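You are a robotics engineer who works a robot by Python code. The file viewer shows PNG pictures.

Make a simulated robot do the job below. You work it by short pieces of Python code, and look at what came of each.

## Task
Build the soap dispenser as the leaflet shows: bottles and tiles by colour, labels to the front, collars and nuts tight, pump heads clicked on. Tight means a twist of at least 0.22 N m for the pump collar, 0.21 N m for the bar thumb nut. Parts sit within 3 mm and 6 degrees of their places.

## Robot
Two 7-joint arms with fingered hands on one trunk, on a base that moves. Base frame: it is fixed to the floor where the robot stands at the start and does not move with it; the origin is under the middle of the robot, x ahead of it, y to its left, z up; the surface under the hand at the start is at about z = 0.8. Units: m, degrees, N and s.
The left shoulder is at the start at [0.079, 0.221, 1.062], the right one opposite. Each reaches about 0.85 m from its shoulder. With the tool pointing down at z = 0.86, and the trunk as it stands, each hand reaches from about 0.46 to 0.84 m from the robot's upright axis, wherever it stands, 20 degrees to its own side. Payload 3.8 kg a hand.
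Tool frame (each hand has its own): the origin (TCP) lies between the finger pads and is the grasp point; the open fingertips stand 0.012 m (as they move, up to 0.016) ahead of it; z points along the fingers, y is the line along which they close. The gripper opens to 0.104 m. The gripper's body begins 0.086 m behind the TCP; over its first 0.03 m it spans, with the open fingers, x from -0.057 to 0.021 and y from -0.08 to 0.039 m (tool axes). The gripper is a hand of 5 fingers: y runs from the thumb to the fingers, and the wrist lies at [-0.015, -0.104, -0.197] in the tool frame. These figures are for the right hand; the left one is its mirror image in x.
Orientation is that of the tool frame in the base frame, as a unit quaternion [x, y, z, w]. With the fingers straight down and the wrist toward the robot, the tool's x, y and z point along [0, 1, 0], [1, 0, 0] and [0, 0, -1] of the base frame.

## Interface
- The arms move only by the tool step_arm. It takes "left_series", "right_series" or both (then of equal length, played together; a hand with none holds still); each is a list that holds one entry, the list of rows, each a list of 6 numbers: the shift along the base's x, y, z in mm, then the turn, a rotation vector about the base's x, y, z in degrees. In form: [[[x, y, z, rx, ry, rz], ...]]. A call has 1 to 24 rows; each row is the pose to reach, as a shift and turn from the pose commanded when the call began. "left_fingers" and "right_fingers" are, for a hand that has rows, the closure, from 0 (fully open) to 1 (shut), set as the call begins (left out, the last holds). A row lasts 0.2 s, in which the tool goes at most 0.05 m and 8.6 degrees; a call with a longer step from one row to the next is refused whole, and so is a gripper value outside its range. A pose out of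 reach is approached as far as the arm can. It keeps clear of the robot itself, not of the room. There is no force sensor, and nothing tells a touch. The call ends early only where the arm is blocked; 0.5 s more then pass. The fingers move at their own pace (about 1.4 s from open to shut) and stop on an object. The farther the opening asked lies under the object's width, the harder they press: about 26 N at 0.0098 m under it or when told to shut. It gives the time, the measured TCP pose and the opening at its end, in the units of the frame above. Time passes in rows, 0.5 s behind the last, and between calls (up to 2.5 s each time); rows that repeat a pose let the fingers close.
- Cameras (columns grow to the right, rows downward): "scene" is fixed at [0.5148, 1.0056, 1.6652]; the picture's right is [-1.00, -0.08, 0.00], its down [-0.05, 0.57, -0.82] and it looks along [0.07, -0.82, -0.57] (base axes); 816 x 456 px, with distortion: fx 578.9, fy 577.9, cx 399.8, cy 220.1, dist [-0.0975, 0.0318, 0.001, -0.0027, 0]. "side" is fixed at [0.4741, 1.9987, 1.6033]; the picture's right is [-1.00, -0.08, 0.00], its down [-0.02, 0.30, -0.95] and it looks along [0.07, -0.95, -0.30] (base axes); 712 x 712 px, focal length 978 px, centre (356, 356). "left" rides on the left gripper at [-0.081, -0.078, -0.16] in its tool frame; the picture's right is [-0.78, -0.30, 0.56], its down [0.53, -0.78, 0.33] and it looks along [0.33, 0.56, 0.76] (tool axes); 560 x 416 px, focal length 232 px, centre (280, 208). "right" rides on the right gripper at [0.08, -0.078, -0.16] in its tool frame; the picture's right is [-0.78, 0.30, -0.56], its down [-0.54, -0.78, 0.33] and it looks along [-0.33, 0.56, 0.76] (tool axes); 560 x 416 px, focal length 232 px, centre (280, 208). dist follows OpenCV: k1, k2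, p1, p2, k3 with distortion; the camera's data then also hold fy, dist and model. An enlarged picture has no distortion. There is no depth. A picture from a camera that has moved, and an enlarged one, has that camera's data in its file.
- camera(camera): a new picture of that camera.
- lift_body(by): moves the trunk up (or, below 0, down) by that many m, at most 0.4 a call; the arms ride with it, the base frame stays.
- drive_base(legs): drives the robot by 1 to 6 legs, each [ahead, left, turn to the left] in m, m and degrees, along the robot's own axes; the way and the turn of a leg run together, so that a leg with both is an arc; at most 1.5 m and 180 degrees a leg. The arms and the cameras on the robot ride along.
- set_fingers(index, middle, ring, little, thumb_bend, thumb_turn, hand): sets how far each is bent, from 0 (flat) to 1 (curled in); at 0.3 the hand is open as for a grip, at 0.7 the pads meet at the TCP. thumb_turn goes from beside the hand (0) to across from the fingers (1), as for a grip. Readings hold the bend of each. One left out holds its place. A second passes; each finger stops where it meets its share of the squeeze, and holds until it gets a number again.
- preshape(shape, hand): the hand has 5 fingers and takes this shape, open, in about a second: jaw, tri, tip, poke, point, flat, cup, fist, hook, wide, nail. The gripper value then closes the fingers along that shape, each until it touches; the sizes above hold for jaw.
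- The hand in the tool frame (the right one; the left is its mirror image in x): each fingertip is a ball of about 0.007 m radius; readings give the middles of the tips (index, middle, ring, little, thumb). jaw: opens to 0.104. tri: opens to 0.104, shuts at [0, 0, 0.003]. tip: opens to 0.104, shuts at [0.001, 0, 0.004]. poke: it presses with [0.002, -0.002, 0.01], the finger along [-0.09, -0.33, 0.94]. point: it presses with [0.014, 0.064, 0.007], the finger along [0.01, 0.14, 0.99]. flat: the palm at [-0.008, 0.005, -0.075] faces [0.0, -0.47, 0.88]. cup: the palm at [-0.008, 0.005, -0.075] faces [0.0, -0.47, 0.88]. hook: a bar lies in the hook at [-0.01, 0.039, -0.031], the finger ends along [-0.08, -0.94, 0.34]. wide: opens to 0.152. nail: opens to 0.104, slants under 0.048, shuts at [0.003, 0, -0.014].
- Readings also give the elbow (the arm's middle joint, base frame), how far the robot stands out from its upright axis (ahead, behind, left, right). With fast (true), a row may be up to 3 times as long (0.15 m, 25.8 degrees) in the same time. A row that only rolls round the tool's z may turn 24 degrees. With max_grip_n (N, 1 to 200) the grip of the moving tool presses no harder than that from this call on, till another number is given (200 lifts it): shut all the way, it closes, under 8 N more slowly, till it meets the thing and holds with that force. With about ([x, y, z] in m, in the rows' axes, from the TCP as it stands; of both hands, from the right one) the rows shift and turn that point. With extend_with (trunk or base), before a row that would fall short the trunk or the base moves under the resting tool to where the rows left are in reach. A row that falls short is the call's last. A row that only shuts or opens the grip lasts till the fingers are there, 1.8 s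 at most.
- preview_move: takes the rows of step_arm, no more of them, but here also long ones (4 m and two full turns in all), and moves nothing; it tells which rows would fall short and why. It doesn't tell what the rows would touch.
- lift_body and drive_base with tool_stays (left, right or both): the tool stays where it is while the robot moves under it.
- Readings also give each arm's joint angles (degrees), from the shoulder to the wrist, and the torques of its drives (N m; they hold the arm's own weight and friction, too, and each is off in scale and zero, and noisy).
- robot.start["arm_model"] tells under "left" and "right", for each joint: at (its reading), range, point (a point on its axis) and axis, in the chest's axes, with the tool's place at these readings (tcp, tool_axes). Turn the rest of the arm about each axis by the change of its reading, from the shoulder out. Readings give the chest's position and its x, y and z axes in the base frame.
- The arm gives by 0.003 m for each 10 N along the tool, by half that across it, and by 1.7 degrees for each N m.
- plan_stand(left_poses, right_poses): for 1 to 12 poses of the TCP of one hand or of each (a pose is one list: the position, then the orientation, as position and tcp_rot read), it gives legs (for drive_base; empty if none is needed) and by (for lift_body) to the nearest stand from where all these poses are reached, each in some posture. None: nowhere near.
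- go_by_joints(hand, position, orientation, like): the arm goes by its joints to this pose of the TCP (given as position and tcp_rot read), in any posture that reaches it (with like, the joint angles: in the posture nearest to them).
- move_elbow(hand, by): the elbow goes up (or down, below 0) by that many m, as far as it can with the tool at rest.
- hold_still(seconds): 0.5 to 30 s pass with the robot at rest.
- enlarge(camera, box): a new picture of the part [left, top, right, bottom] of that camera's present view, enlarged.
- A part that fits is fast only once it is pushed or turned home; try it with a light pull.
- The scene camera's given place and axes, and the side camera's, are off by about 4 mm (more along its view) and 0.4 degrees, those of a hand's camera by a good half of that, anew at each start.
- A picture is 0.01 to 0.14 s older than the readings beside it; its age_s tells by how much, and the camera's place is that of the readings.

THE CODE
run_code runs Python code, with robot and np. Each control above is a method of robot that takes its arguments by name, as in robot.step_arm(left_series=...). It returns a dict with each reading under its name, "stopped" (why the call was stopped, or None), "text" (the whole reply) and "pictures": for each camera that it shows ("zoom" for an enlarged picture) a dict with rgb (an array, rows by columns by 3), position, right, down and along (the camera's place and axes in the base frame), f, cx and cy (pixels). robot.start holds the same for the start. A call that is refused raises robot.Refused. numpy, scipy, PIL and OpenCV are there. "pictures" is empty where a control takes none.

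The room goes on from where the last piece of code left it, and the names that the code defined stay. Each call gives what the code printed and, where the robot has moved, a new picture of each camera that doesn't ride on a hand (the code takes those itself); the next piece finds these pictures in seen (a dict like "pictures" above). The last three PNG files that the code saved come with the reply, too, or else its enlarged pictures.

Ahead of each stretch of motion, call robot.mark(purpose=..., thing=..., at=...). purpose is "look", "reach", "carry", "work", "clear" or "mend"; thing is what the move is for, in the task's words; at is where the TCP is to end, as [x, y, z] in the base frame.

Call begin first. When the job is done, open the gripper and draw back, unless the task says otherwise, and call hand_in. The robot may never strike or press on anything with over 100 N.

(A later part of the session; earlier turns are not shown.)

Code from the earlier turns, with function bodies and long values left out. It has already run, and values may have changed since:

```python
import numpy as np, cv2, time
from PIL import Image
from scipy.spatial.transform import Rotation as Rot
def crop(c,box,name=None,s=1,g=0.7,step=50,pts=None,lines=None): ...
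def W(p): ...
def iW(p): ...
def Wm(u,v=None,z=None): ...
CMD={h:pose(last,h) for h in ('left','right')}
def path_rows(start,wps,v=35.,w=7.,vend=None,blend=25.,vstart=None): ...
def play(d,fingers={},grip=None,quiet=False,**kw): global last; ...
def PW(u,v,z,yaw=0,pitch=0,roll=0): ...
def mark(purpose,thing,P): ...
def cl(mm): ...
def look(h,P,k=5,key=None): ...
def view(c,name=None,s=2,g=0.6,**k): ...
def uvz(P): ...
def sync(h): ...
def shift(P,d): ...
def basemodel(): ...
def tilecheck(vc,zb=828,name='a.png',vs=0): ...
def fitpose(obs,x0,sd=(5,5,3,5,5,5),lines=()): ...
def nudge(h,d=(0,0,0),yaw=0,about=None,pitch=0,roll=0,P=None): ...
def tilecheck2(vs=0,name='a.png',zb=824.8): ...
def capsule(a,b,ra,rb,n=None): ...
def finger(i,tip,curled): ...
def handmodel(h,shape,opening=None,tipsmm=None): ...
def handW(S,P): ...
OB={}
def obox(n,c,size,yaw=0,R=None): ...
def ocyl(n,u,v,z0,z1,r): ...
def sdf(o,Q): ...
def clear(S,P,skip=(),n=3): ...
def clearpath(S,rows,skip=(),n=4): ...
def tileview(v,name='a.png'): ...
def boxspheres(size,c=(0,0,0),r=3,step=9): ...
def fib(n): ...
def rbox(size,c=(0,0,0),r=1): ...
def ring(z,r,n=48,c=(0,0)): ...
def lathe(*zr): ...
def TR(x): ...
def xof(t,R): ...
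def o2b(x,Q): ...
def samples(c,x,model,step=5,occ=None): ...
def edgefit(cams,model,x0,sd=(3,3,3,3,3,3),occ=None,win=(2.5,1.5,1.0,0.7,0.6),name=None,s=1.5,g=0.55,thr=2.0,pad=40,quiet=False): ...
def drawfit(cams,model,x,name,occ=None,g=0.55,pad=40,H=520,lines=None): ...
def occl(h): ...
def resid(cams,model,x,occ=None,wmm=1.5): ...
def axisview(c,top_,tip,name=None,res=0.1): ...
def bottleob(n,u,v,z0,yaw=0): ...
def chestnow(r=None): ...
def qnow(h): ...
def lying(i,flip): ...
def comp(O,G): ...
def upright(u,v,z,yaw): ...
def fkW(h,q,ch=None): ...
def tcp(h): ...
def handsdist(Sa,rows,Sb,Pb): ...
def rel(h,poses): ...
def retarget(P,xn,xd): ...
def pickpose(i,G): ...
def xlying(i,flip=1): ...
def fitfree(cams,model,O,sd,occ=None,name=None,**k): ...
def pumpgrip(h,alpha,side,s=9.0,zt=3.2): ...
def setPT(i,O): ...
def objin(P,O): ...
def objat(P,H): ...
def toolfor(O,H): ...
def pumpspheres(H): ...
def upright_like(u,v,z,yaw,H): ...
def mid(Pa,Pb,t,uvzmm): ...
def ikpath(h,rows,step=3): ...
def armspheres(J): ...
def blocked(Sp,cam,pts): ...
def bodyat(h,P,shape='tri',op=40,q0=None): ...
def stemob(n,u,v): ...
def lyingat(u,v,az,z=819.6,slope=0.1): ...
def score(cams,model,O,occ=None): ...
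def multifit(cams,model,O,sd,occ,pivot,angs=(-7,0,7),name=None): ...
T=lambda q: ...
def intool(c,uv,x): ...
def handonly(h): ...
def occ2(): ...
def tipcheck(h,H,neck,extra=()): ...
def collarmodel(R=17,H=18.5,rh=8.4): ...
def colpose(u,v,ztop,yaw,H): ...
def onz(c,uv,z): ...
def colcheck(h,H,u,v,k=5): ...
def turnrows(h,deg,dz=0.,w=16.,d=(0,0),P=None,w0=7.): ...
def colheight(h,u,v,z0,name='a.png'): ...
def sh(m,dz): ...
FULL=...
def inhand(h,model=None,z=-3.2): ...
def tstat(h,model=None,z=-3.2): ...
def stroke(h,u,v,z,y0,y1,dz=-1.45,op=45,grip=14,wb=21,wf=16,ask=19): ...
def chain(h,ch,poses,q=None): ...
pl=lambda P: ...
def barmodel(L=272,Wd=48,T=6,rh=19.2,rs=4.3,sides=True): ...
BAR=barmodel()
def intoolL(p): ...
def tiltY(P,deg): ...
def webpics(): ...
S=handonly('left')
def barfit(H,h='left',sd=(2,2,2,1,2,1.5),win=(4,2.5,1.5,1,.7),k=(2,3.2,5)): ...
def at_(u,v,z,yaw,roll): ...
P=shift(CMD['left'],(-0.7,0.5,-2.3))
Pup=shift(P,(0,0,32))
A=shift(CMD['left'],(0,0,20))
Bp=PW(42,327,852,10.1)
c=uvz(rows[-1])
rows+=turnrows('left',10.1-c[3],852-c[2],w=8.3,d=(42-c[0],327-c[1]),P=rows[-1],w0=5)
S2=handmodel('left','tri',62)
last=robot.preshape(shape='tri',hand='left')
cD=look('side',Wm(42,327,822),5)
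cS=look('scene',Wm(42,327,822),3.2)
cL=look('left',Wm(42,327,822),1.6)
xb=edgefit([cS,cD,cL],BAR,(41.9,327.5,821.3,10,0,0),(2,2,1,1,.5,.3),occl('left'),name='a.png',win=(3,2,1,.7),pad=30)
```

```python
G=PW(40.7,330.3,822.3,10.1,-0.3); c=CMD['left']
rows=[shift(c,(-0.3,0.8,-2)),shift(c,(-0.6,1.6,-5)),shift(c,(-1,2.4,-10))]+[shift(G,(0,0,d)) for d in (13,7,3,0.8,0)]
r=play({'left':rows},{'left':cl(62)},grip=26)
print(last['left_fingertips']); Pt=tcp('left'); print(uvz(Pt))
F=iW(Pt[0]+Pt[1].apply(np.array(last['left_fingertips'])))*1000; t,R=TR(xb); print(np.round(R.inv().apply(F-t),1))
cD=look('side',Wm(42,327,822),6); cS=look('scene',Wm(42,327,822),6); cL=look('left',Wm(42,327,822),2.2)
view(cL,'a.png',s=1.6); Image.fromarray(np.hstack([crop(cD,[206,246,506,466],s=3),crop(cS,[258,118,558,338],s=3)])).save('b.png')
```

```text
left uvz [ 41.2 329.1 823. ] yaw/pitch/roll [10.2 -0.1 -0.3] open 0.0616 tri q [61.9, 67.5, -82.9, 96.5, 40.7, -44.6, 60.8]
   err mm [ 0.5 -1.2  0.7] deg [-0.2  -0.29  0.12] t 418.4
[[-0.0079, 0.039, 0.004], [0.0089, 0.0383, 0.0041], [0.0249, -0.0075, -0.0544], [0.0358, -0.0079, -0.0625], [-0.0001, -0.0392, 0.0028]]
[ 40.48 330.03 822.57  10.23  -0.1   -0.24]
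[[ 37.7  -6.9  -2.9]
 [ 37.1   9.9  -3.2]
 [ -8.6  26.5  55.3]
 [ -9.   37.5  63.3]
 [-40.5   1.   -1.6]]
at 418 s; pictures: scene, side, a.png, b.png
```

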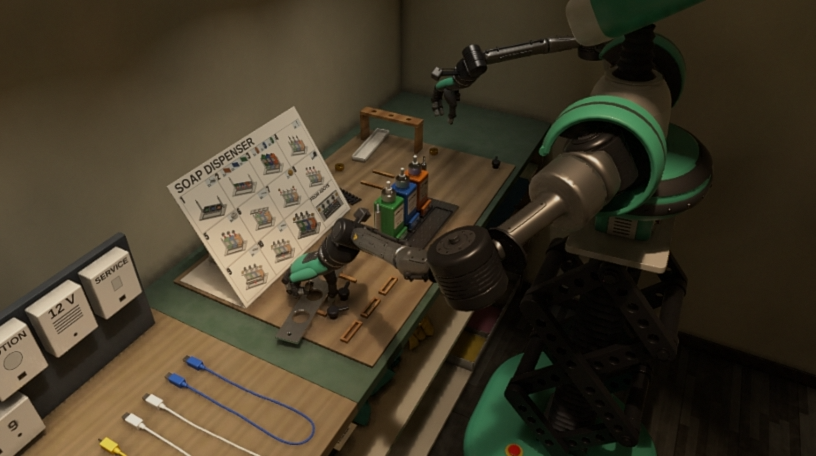

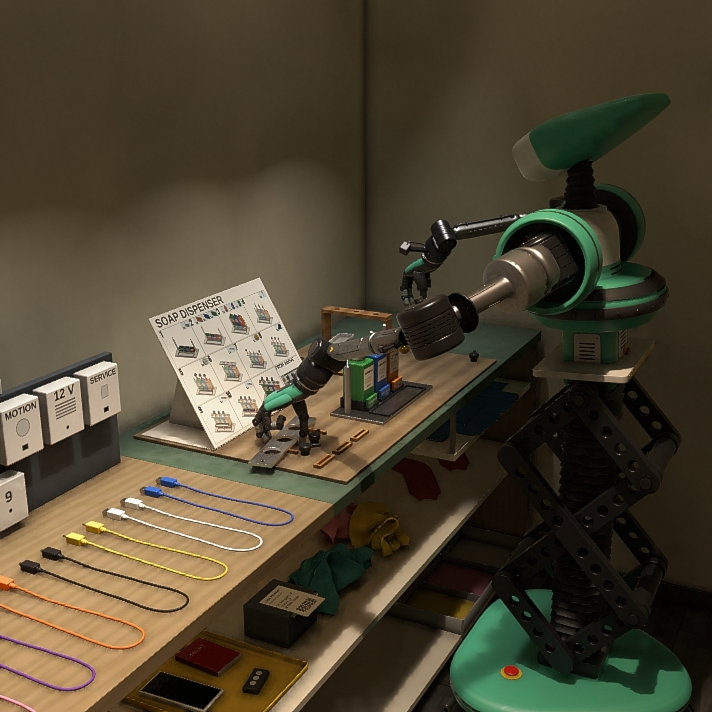

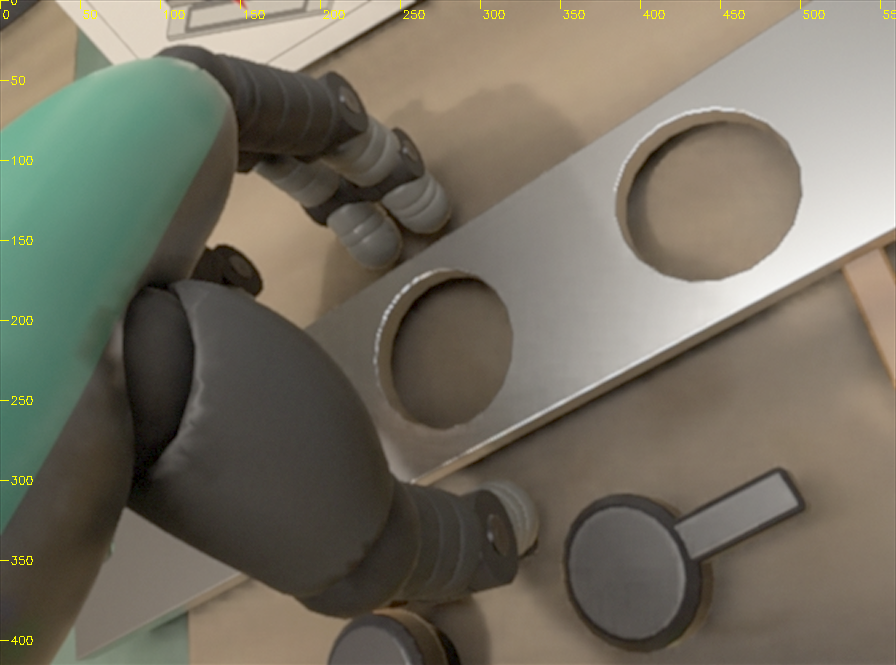

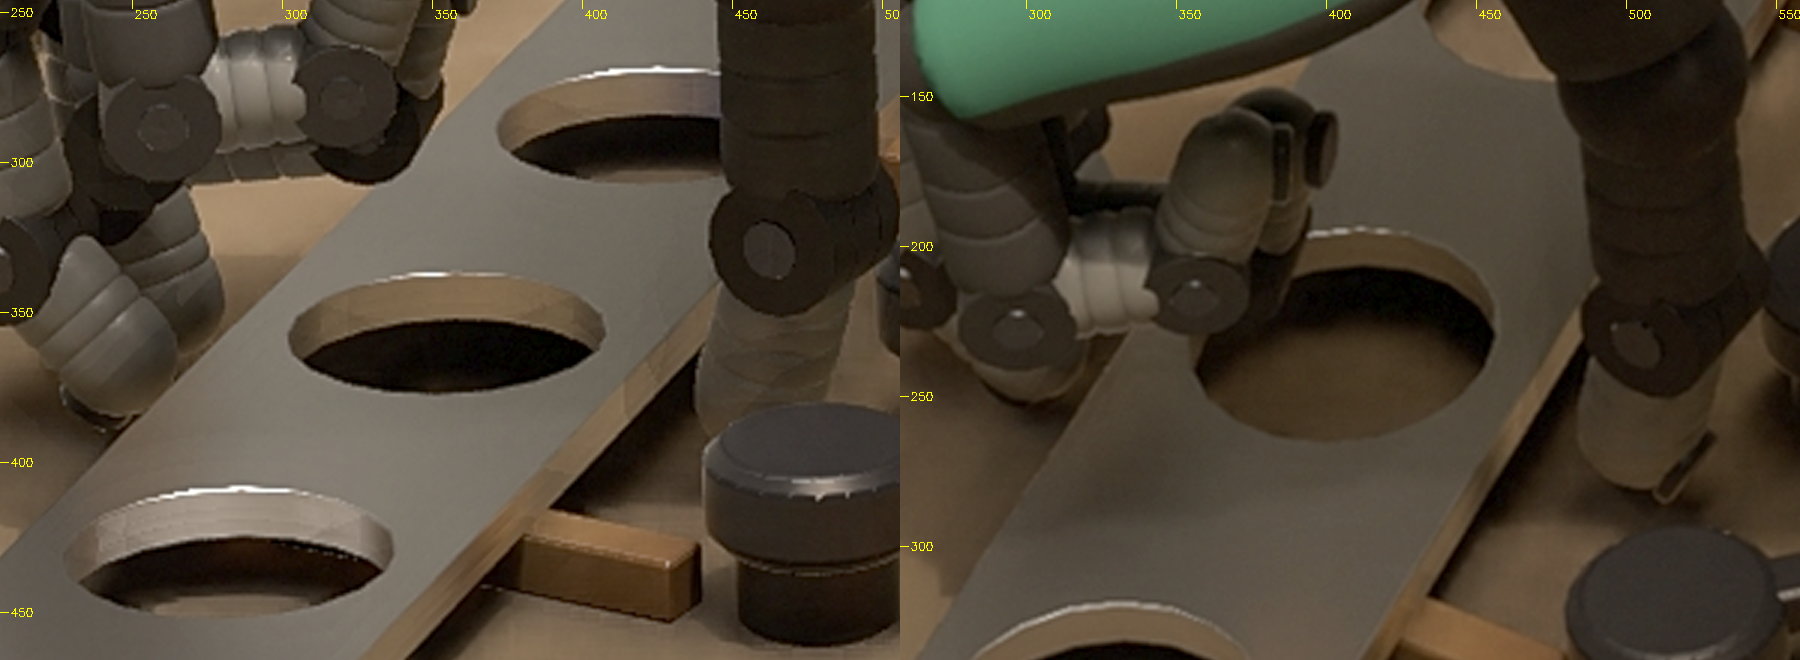

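```python
G2=shift(CMD['left'],(1.0,-0.3,-0.9))
r=play({'left':[G2]*4},{'left':cl(38)},grip=20)
print(last['left_fingertips'])
mark('carry','bar',Wm(0,0,934))
r=play({'left':[shift(G2,(0,0,3)),shift(G2,(0,0,8)),shift(G2,(0,0,14))]})
print(last['left_fingertips'])
H=objin(G2,TR(xb)); x,cS,cD,cL=barfit(H,k=(1.6,3.2,5))
```

```text
left uvz [ 42.3 329.5 821.6] yaw/pitch/roll [10.2 -0.1 -0.3] open 0.0461 tri q [61.8, 67.1, -82.9, 96.2, 40.6, -44.7, 60.9]
   err mm [ 0.6 -0.5  0.2] deg [-0.3  -0.23  0.12] t 419.6
[[-0.0077, 0.0293, 0.0034], [0.0086, 0.0315, 0.0031], [0.0244, -0.0075, -0.0583], [0.0363, -0.0079, -0.0644], [0.0005, -0.0291, 0.0031]]
left uvz [ 42.3 328.8 834. ] yaw/pitch/roll [10.2 -0.1 -0.3] open 0.0435 tri q [62.8, 68.0, -82.1, 97.7, 42.0, -46.2, 59.8]
   err mm [ 0.6 -1.2 -1.4] deg [-0.3  -0.23  0.12] t 420.7
[[-0.0076, 0.0311, 0.0042], [0.0086, 0.0301, 0.0049], [0.0257, -0.0055, -0.0648], [0.0376, -0.0061, -0.0701], [-0.0016, -0.0293, 0.0028]]
expected [ 42.33 328.06 834.13  10.45   0.21  -0.08]
fit [ 42.63 328.03 834.58  10.93  -0.03  -0.31] sd [0.05 0.06 0.06 0.03 0.14 0.03] n [271, 421, 390]
ends [ 16.8563 461.5623 833.8549] [ 68.4116 194.4968 835.3071]
at 421 s; pictures: scene, side, a.png
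```

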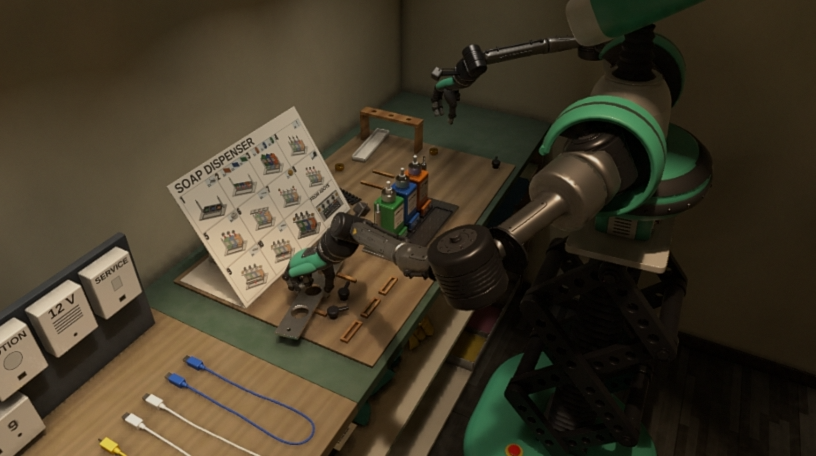

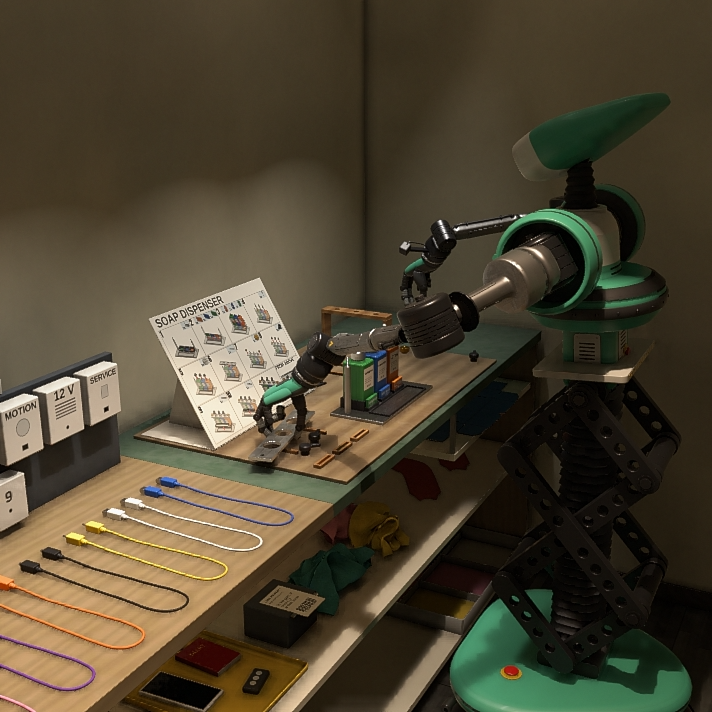

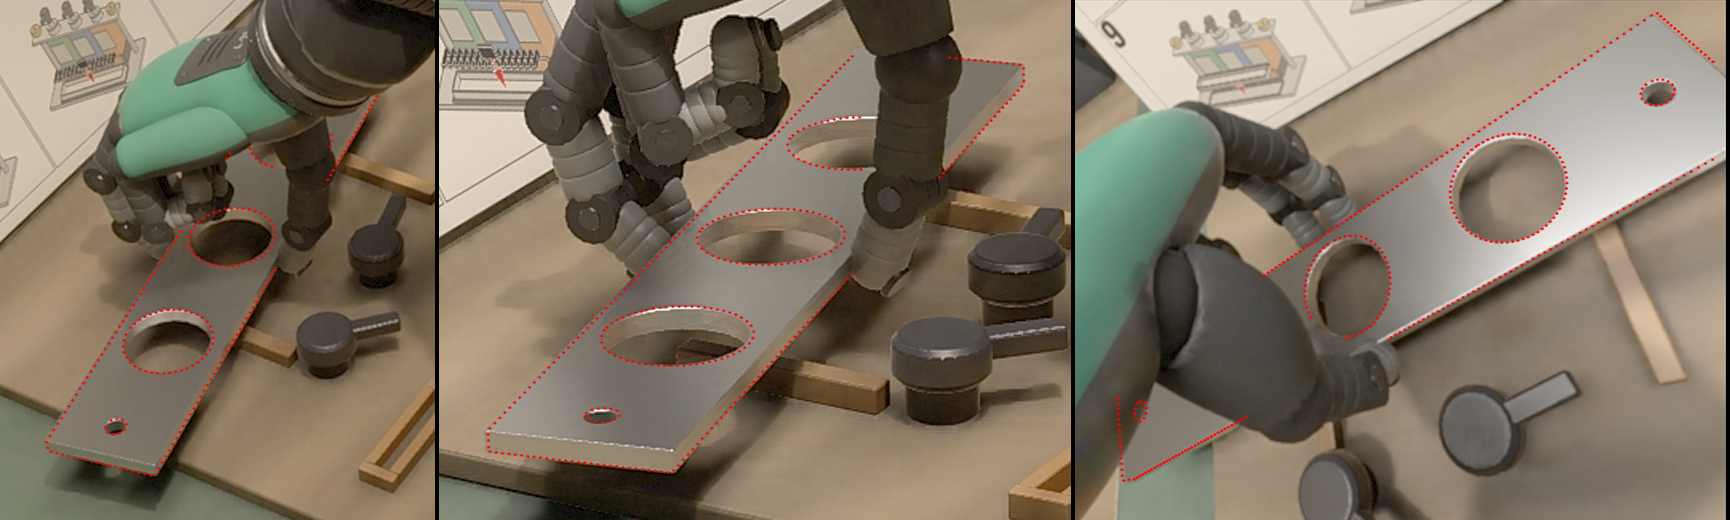

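```python
HB=objin(tcp('left'),TR(x)); print(HB[0],HB[1].as_euler('xyz',degrees=True))
for k in ['b_blue','b_blueN','c_blue','p_bluea','p_blueb','p_bluec','postL','studL','postR']: print(k,OB[k][:3])
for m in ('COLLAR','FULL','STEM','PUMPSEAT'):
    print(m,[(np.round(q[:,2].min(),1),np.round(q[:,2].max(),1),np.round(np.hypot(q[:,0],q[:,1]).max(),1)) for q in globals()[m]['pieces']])
cS=look('scene',Wm(0,0,945),6); cD=look('side',Wm(0,0,945),6)
view(cS,'b.png',s=1.6); view(cD,'c.png',s=1.4)
cR=look('right',Wm(0,-60,945),2); view(cR,'a.png',s=1.5)
```

```text
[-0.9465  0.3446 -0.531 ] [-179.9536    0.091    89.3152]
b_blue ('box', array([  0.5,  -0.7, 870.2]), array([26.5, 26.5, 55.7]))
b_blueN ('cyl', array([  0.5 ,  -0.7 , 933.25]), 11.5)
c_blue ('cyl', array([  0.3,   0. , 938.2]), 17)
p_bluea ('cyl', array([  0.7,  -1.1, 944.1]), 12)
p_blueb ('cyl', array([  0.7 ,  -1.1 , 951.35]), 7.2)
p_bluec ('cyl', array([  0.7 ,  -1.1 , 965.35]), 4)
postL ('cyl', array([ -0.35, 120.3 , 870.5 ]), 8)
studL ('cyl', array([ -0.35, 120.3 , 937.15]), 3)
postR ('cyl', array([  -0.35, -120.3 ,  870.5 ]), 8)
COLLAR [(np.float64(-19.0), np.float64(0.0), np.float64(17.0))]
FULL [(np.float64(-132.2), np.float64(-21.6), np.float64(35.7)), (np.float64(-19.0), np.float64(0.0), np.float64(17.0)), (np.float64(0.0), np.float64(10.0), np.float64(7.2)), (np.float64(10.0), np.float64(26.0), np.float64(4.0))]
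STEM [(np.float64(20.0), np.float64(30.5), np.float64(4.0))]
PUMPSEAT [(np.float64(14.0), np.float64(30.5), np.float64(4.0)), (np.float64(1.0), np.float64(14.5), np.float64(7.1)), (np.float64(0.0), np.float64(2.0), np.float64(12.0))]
at 421 s; pictures: b.png, c.png, a.png
```

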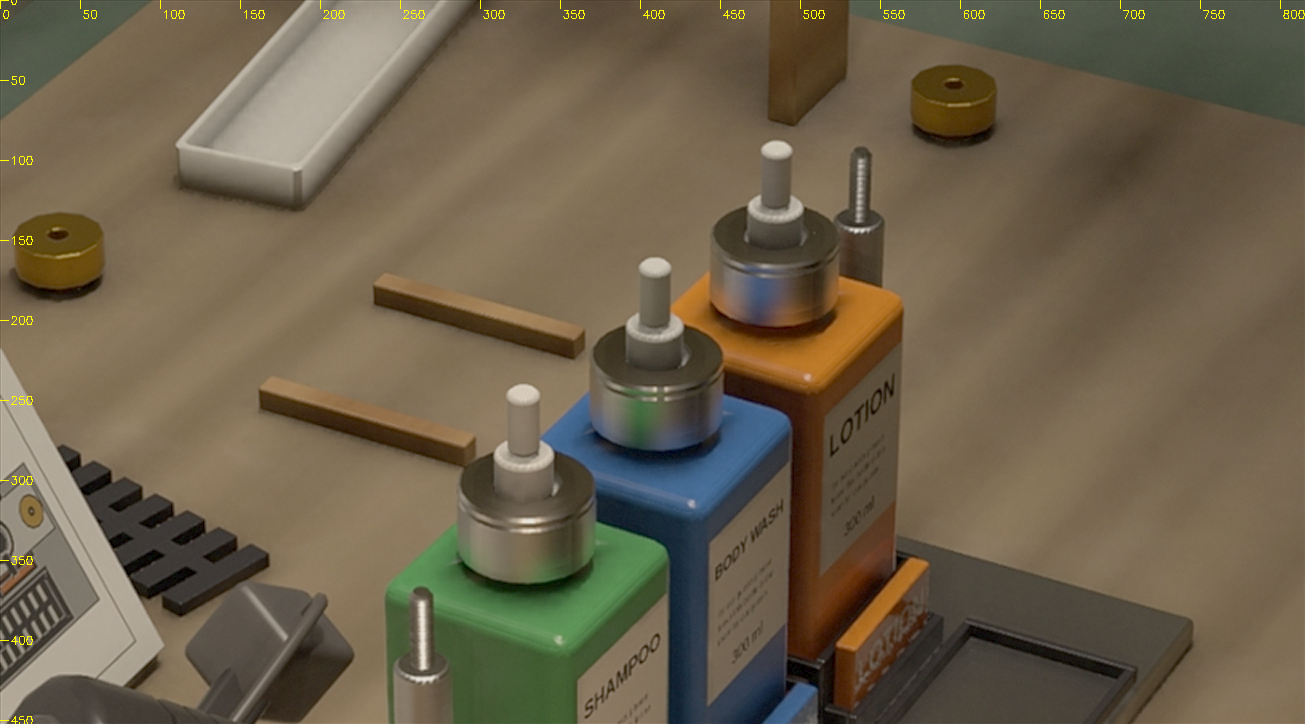

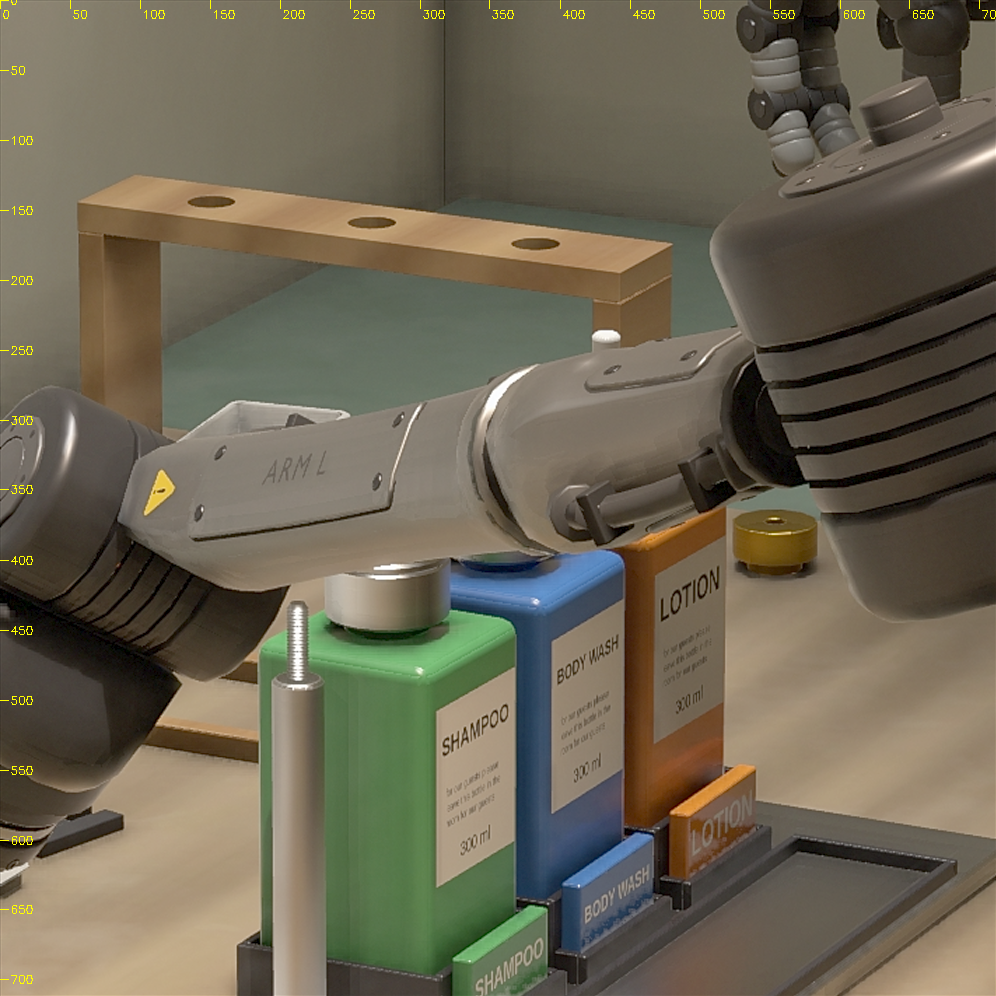

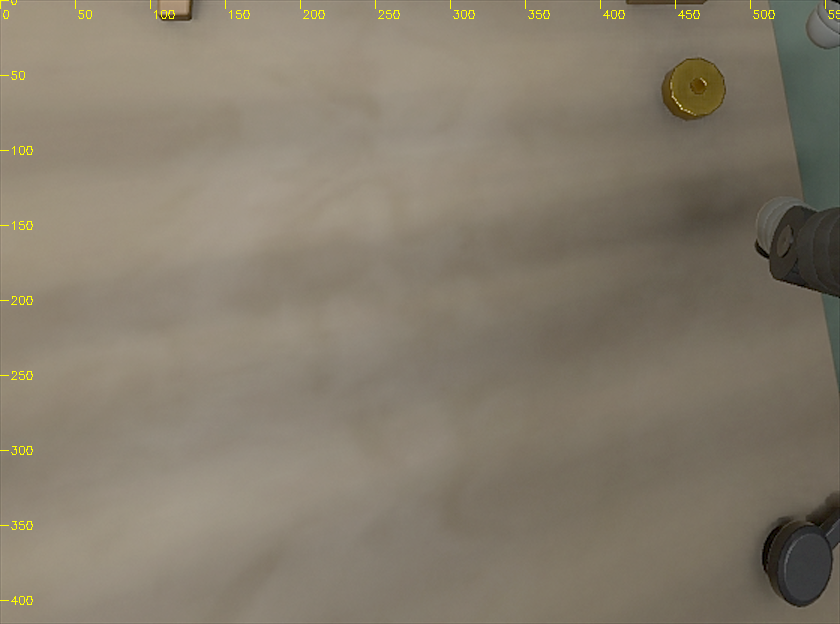

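```python
TOPM=dict(pieces=FULL['pieces'][1:2])
STUD=dict(pieces=[lathe((0,1.8),(-1.2,3),(-19,3))])
POST=dict(pieces=[lathe((0,1.8),(-1.2,3),(-20.3,3)),lathe((-20.3,7.3),(-21,8),(-50,8))])
for v in (68,0,-68.4):
    x=edgefit([cS],TOPM,(0,v,947.7,0,0,0),(2,2,.001,.001,.001,.001),None,quiet=True)
    xs=edgefit([cS],dict(pieces=FULL['pieces'][3:4]),(0,v,947.7,0,0,0),(2,2,.001,.001,.001,.001),None,quiet=True); print('collar',np.round(x[:2],2),'stem',np.round(xs[:2],2))
for v in (120.3,-120.3):
    x=edgefit([cS],POST,(-0.3,v,947.3,0,0,0),(2,2,.001,.001,.001,.001),None,quiet=True,name='a.png' if v>0 else 'b.png'); print('stud',np.round(x[:2],2))
Pov=toolfor((np.array([-0.3,0,988.]),Rot.identity()),HB); print(uvz(Pov))
A=PW(38,326,900,8); B=PW(25,290,1002,4); C=PW(2,40,1002,0)
rows=path_rows(CMD['left'],[A,B,C,Pov],v=36,w=5,vstart=10,vend=6,blend=40); print(len(rows)); ikpath('left',rows,2)
S=handonly('left'); print(clearpath(S,rows,skip=('bar','board'),n=5))
SB=np.c_[HB[0]+HB[1].apply(B_[:,:3]),B_[:,3]] if 'B_' in globals() else None
B_=np.array([[a,b,-3,3] for a in (-21.2,-7,0,7,21.2) for b in np.linspace(-133,133,60)]); SB=np.c_[HB[0]+HB[1].apply(B_[:,:3]),B_[:,3]]
print(clearpath(SB,rows,skip=('bar','board'),n=7))
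Pfin=toolfor((np.array([-0.3,0,933.]),Rot.identity()),HB); print(clear(S,Pfin,skip=('bar',),n=6)); ikpath('left',[Pov,Pfin],1)
```

```text
collar [ 0.53 66.69] stem [ 0.58 67.58]
collar [-0.02 -1.73] stem [ 0.09 -0.92]
collar [  0.18 -69.85] stem [ -0.32 -68.79]
stud [  0.13 120.68]
stud [  -0.51 -118.05]
[ -0.63   0.95 987.47  -0.68  -0.09  -0.05]
15
ik margin/elbow z 44/1152 37/1171 31/1184 27/1178 25/1170 26/1173 30/1184 32/1190 32/1198 [ 90.  33. -91. 112.  49. -82.  82.]
[(19.6, 'p_bluec', (8, 29, 6), 14), (23.4, 'head1', (-1, -28, 5), 0), (25.2, 'p_blueb', (8, 29, 6), 14), (25.3, 'p_greenc', (-1, -28, 5), 11), (28.5, 'c_blue', (8, 29, 6), 14)]
[(8.3, 'p_bluec', (-3, 0, 2), 14), (8.3, 'p_greenc', (64, 0, 2), 14), (8.3, 'p_orangec', (-70, 1, 2), 14), (24.3, 'p_blueb', (-7, 0, 2), 14), (24.3, 'p_greenb', (64, 0, 2), 14), (24.3, 'p_orangeb', (-75, 1, 2), 14), (30.0, 'head1', (-21, -20, 2), 0)]
[(-5.7, 'b_blue', (8, 29, 6)), (5.0, 'c_blue', (-1, -28, 5)), (10.6, 'b_blueN', (-1, -28, 5)), (14.0, 'p_bluea', (-1, -31, -4)), (15.4, 'c_green', (42, 18, -35)), (16.4, 'p_greenc', (41, 12, -42))]
ik margin/elbow z 29/1168 34/1148 34/1150 [ 79.  32. -89. 110.  39. -80.  81.]
at 421 s; pictures: a.png, b.png
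```

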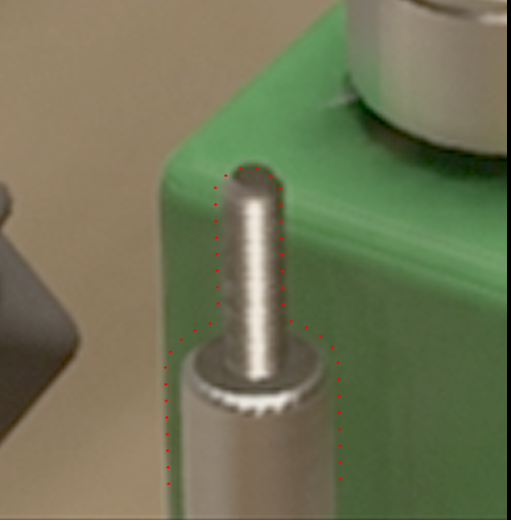

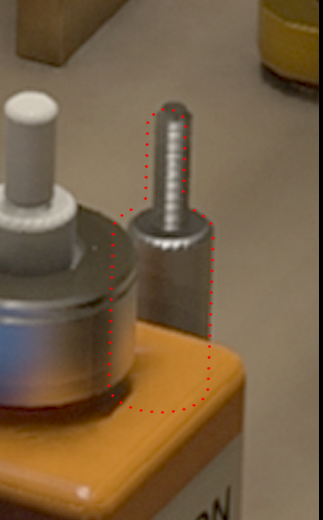

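```python
Ph=toolfor((np.array([-0.3,0,959.]),Rot.identity()),HB); Ph=shift(Ph,(-0.5,1.0,0))
C=PW(3,45,1003,0); D=shift(Ph,(0,2,36))
rows=path_rows(CMD['left'],[A,B,C,D,Ph],v=34,w=5,vstart=10,vend=4,blend=22); print(len(rows))
B_=np.array([[a,b,-3,3] for a in np.linspace(-21.2,21.2,15) for b in np.linspace(-133,133,90) if min(np.hypot(a,b-c) for c in (-68.4,0,68.4))>22.2 and min(np.hypot(a,b-c) for c in (-120.2,120.2))>7]); SB=np.c_[HB[0]+HB[1].apply(B_[:,:3]),B_[:,3]]
dense=path_rows(CMD['left'],[A,B,C,D,Ph],v=6,w=1,blend=22)
print(clearpath(SB,dense,skip=('bar','board'),n=7)); print(clearpath(S,dense,skip=('bar','board'),n=4)); print([uvz(p)[:3].round().tolist() for p in rows[-8:]])
```

```text
17
[(6.1, 'c_green', (45, 2, 2), 84), (6.2, 'c_blue', (-17, 15, 2), 84), (6.3, 'studR', (-124, 7, 2), 84), (6.4, 'c_orange', (-85, 16, 2), 84), (6.6, 'studL', (114, 5, 2), 84), (9.5, 'p_blueb', (-17, 15, 2), 83), (10.3, 'p_bluea', (-17, 15, 2), 84)]
[(6.2, 'c_blue', (8, 29, 6), 84), (11.3, 'p_bluea', (-7, 30, 6), 84), (13.5, 'b_blueN', (-7, 30, 6), 84), (14.7, 'p_blueb', (-7, 30, 6), 82)]
[[12.0, 150.0, 1003.0], [9.0, 117.0, 1003.0], [7.0, 84.0, 1003.0], [4.0, 51.0, 1003.0], [0.0, 19.0, 998.0], [-1.0, 4.0, 983.0], [-1.0, 2.0, 967.0], [-1.0, 2.0, 958.0]]
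at 421 s; pictures: none, as the robot has not moved
```

```python
mark('carry','bar',Pfin)
r=play({'left':rows})
print(last['left_fingertips'])
x,cS,cD,cL=barfit(HB,k=(1.5,3.2,5))
view(cL,'b.png',s=2)
```

```text
left uvz [  0.7  -0.1 957.7] yaw/pitch/roll [-0.5  0.1 -0.1] open 0.0436 tri q [78.0, 31.7, -83.4, 110.5, 40.2, -84.3, 77.9]
   err mm [ 1.9 -2.  -0.8] deg [-0.02 -0.19  0.15] t 424.4
[[-0.0079, 0.03, 0.0042], [0.0076, 0.0293, 0.0046], [0.0247, -0.0043, -0.065], [0.0366, -0.0047, -0.0704], [-0.0004, -0.03, 0.0038]]
expected [  1.39  -0.81 958.06   0.13   0.16   0.03]
fit [  1.21   0.15 956.96  -0.47   1.33  -0.8 ] sd [0.05 0.07 0.06 0.03 0.12 0.03] n [187, 334, 385]
ends [  2.3194 136.1349 955.0489] [   0.106  -135.8293  958.8702]
at 424 s; pictures: scene, side, a.png, b.png
```

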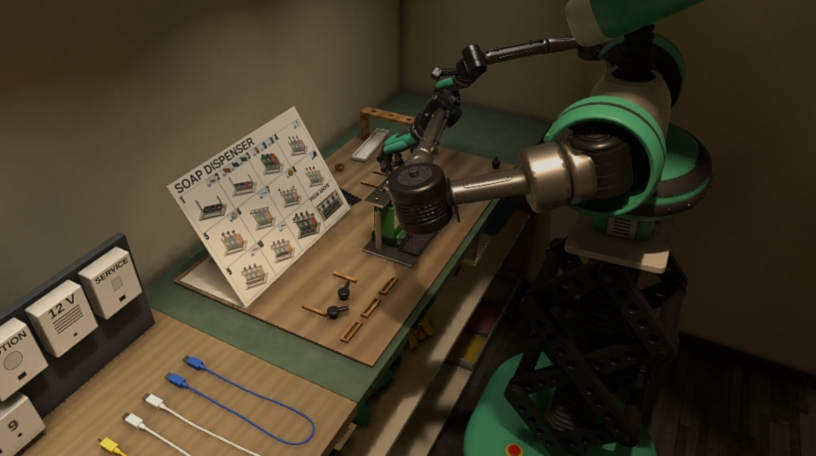

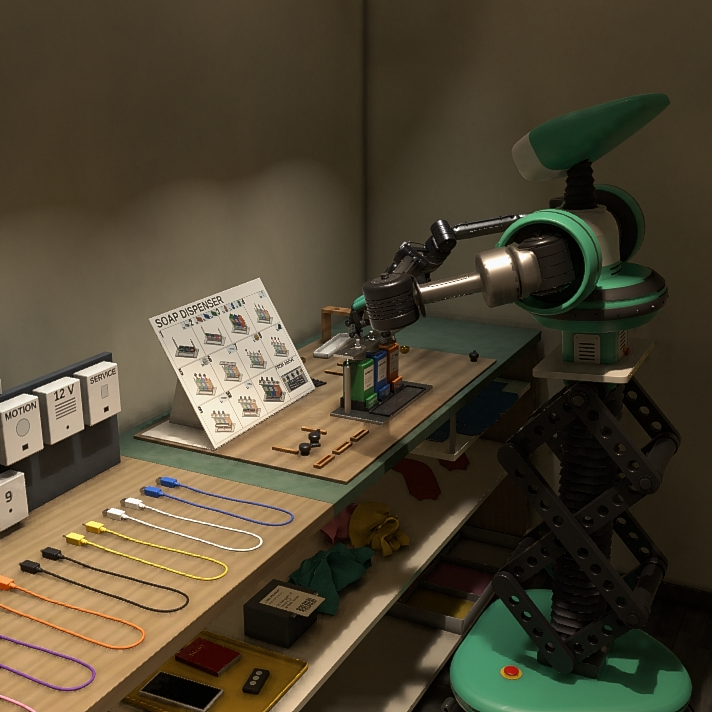

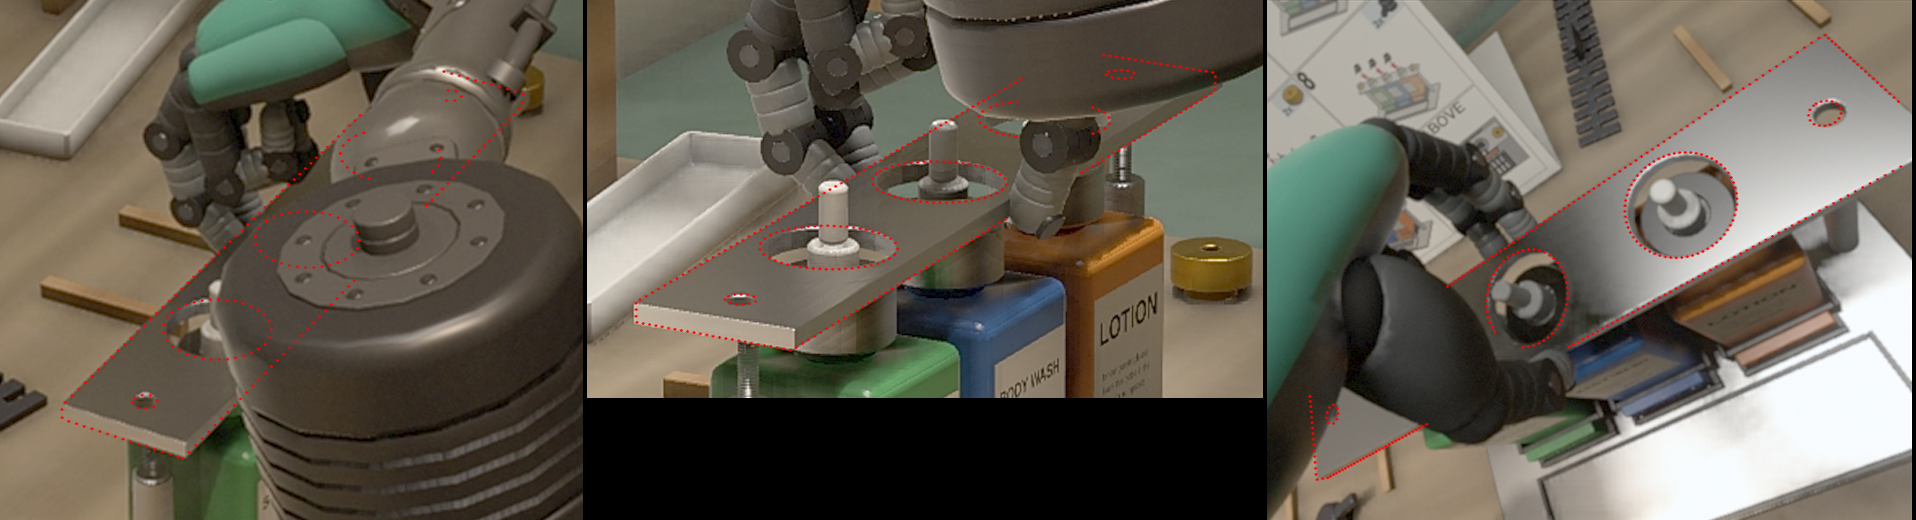

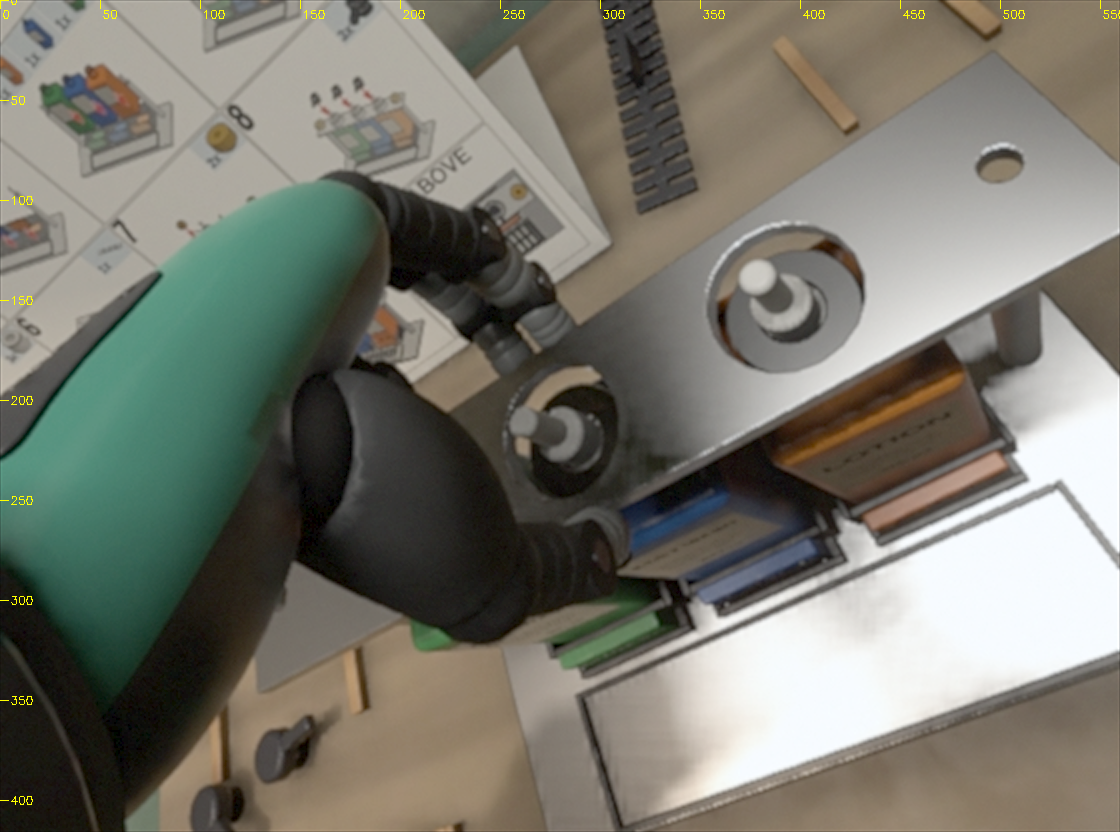

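```python
POST=dict(pieces=[lathe((-8,2.8),(-20.3,2.8)),lathe((-20.3,6.3),(-21,7),(-60,7))])
def rel_bar(xb0):
    oc=occl('left')
    cD=look('side',Wm(0,20,945),6); cS=look('scene',Wm(0,100,945),6); cL=look('left',Wm(0,-55,950),2.3)
    xd=edgefit([cD,cL],BAR,xb0,(2,2,1,1,1.5,1),oc,win=(1.5,1,.7,.5),name='a.png',pad=30)
    t,R=TR(xd); print('holes L',np.round(t+R.apply([0,120.2,-6]),2),'R',np.round(t+R.apply([0,-120.2,-6]),2))
    return xd,cD,cS,cL
xd,cD,cS,cL=rel_bar(x)
UB=dict(pieces=[lathe((10,6.6),(9.3,7.15),(1,7.15)),lathe((26,3),(25,4),(10,4))])
for v in (0,-68.4):
    print('hand cam pump',v,np.round(edgefit([cL],UB,(0,v,947.7,0,0,0),(2,2,.001,.001,.001,.001),occl('left'),quiet=True)[:2],2))
for v in (68.4,0):
    print('side cam pump',v,np.round(edgefit([cD],UB,(0,v,947.7,0,0,0),(2,.001,.5,.001,.001,.001),occl('left'),quiet=True)[:3],2))
PL=[np.array([Wm(-0.35+a,s*120.3,z) for z in (905,927)]) for s in (1,-1) for a in (-7,7)]+[np.array([Wm(-0.35+a,s*120.3,z) for z in (927,947.3)]) for s in (1,-1) for a in (-2.8,2.8)]
t,R=TR(xd); HL=[(o2b(xd,ring(0,4,24,(0,s*120.2))),(0,255,0)) for s in (1,-1)]
pa=cD.proj(Wm(0,120,940)[None])[0]; pb=cD.proj(Wm(0,-120,940)[None])[0]
Image.fromarray(np.hstack([crop(cD,[pa[0]-70,pa[1]-90,pa[0]+70,pa[1]+70],s=6,lines=PL+HL),crop(cD,[pb[0]-70,pb[1]-90,pb[0]+70,pb[1]+70],s=6,lines=PL+HL)])).save('b.png')
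pa=cS.proj(Wm(0,120,940)[None])[0]; crop(cS,[pa[0]-100,pa[1]-90,pa[0]+100,pa[1]+70],'c.png',s=5,lines=PL+HL);
```

```text
fit [  1.98   0.15 956.53  -0.69   0.51  -0.71] sd [0.05 0.03 0.04 0.03 0.1  0.02] n [369, 501]
holes L [  3.48 120.26 949.03] R [   0.58 -120.11  952.02]
hand cam pump 0 [-1.33 -1.53]
hand cam pump -68.4 [ -0.39 -67.6 ]
side cam pump 68.4 [  0.42  68.4  947.41]
side cam pump 0 [  0.16  -0.   947.76]
at 424 s; pictures: a.png, b.png, c.png
```

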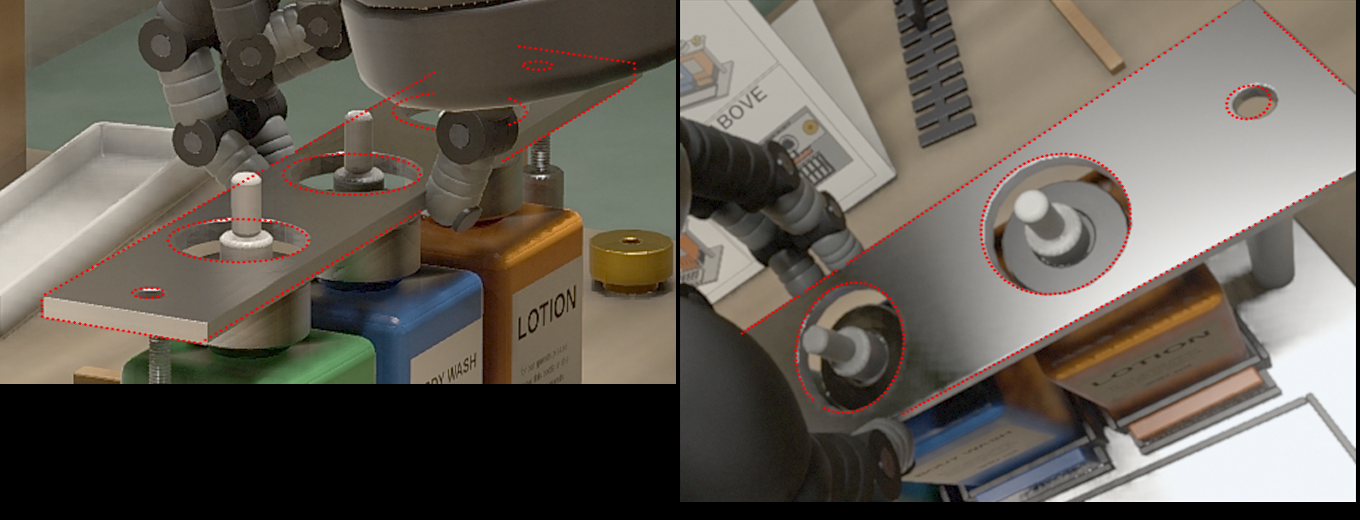

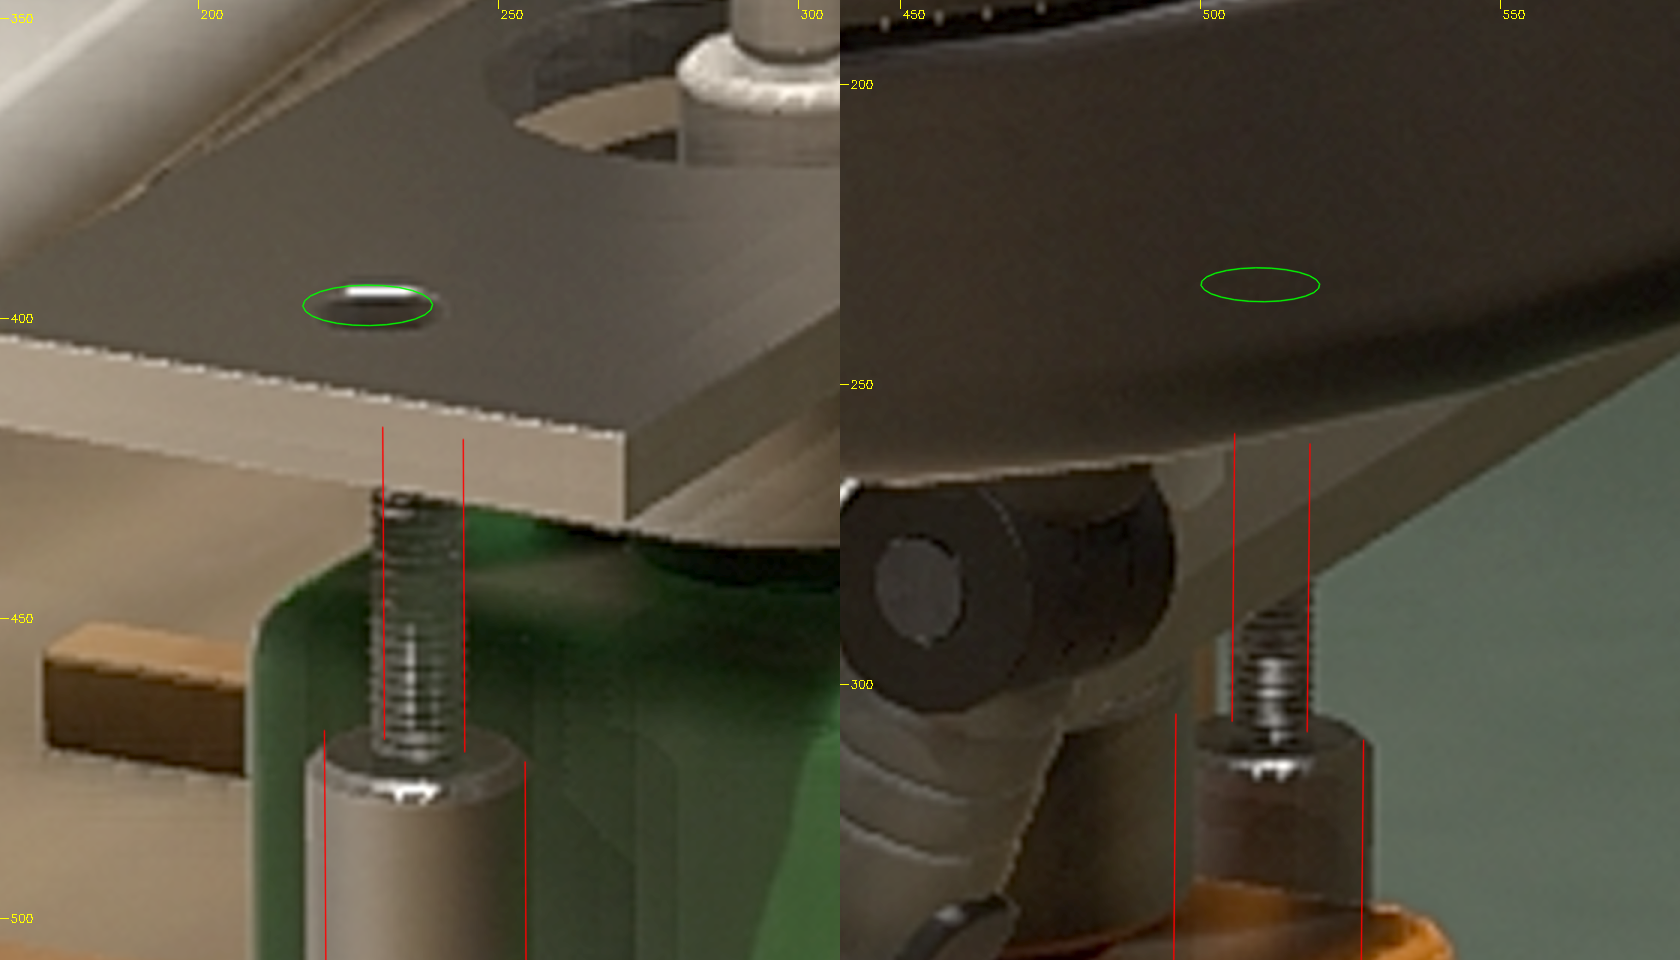

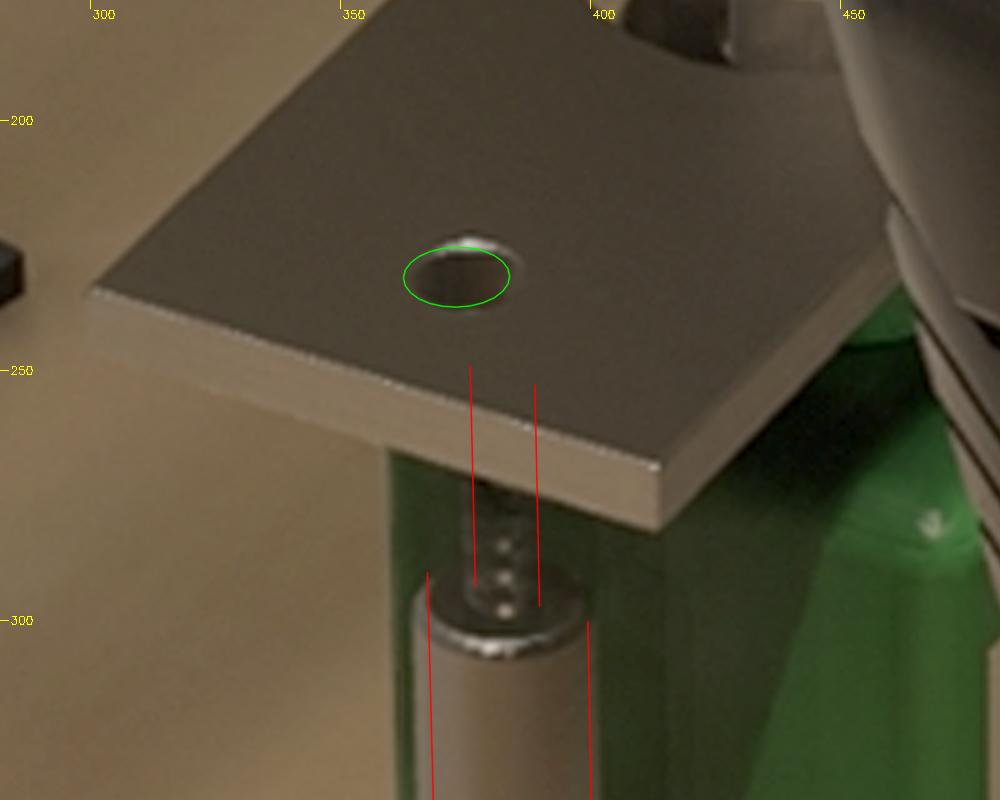

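```python
P=nudge('left',(-2.2,0,0.3),yaw=0.45,roll=0.3)
r=play({'left':[P]})
def studpics(xd,cD,cS):
    t,R=TR(xd); HL=[(o2b(xd,ring(0,4,24,(0,s*120.6))),(0,255,0)) for s in (1,-1)]
    PL=[np.array([Wm(u0+a,s*120.3,z) for z in (905,927)]) for s,u0 in ((1,0.3),(-1,-0.9)) for a in (-7.8,7.8)]+[np.array([Wm(u0,s*120.3,z) for z in (927,960)]) for s,u0 in ((1,0.3),(-1,-0.9))]
    pa=cD.proj(Wm(0,120,940)[None])[0]; pb=cD.proj(Wm(0,-120,940)[None])[0]
    Image.fromarray(np.hstack([crop(cD,[pa[0]-70,pa[1]-90,pa[0]+70,pa[1]+70],s=6,lines=PL+HL),crop(cD,[pb[0]-70,pb[1]-90,pb[0]+70,pb[1]+70],s=6,lines=PL+HL)])).save('b.png')
    pa=cS.proj(Wm(0,120,940)[None])[0]; crop(cS,[pa[0]-100,pa[1]-90,pa[0]+100,pa[1]+70],'c.png',s=5,lines=PL+HL)
xd,cD,cS,cL=rel_bar(xd+np.array([-2.2,0,0.3,0.45,0,0.3]))
xs=edgefit([cD],BAR,xd,(2,.001,1,1,1,1),occl('left'),win=(1,.7,.5)); xh=edgefit([cL],BAR,xd,(2,2,.001,1,.001,.001),occl('left'),win=(1,.7,.5))
for v in (0,-68.4):
    print('hand cam pump',v,np.round(edgefit([cL],UB,(0,v,947.7,0,0,0),(2,2,.001,.001,.001,.001),occl('left'),quiet=True)[:2],2))
studpics(xs,cD,cS)
```

```text
left uvz [ -0.7  -0.8 959.1] yaw/pitch/roll [-0.   0.1 -0.1] open 0.0436 tri q [78.0, 31.8, -83.3, 110.9, 40.2, -85.0, 78.4]
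   err mm [ 2.6 -2.7  0.3] deg [-0.32 -0.19  0.21] t 425.0
fit [ -1.11   0.2  957.42  -0.17   0.28  -0.45] sd [0.05 0.04 0.05 0.03 0.11 0.03] n [285, 481]
holes L [ -0.72 120.35 950.48] R [  -1.44 -120.04  952.36]
fit [ -1.11   0.2  957.98  -0.47   1.16  -0.73] sd [0.11 0.   0.07 0.07 0.13 0.04] n [316]
fit [ -1.17   0.2  957.42  -0.14   0.28  -0.45] sd [0.04 0.03 0.   0.03 0.   0.  ] n [481]
hand cam pump 0 [-1.2  -0.52]
hand cam pump -68.4 [  1.26 -67.56]
at 425 s; pictures: scene, side, a.png, b.png, c.png
```

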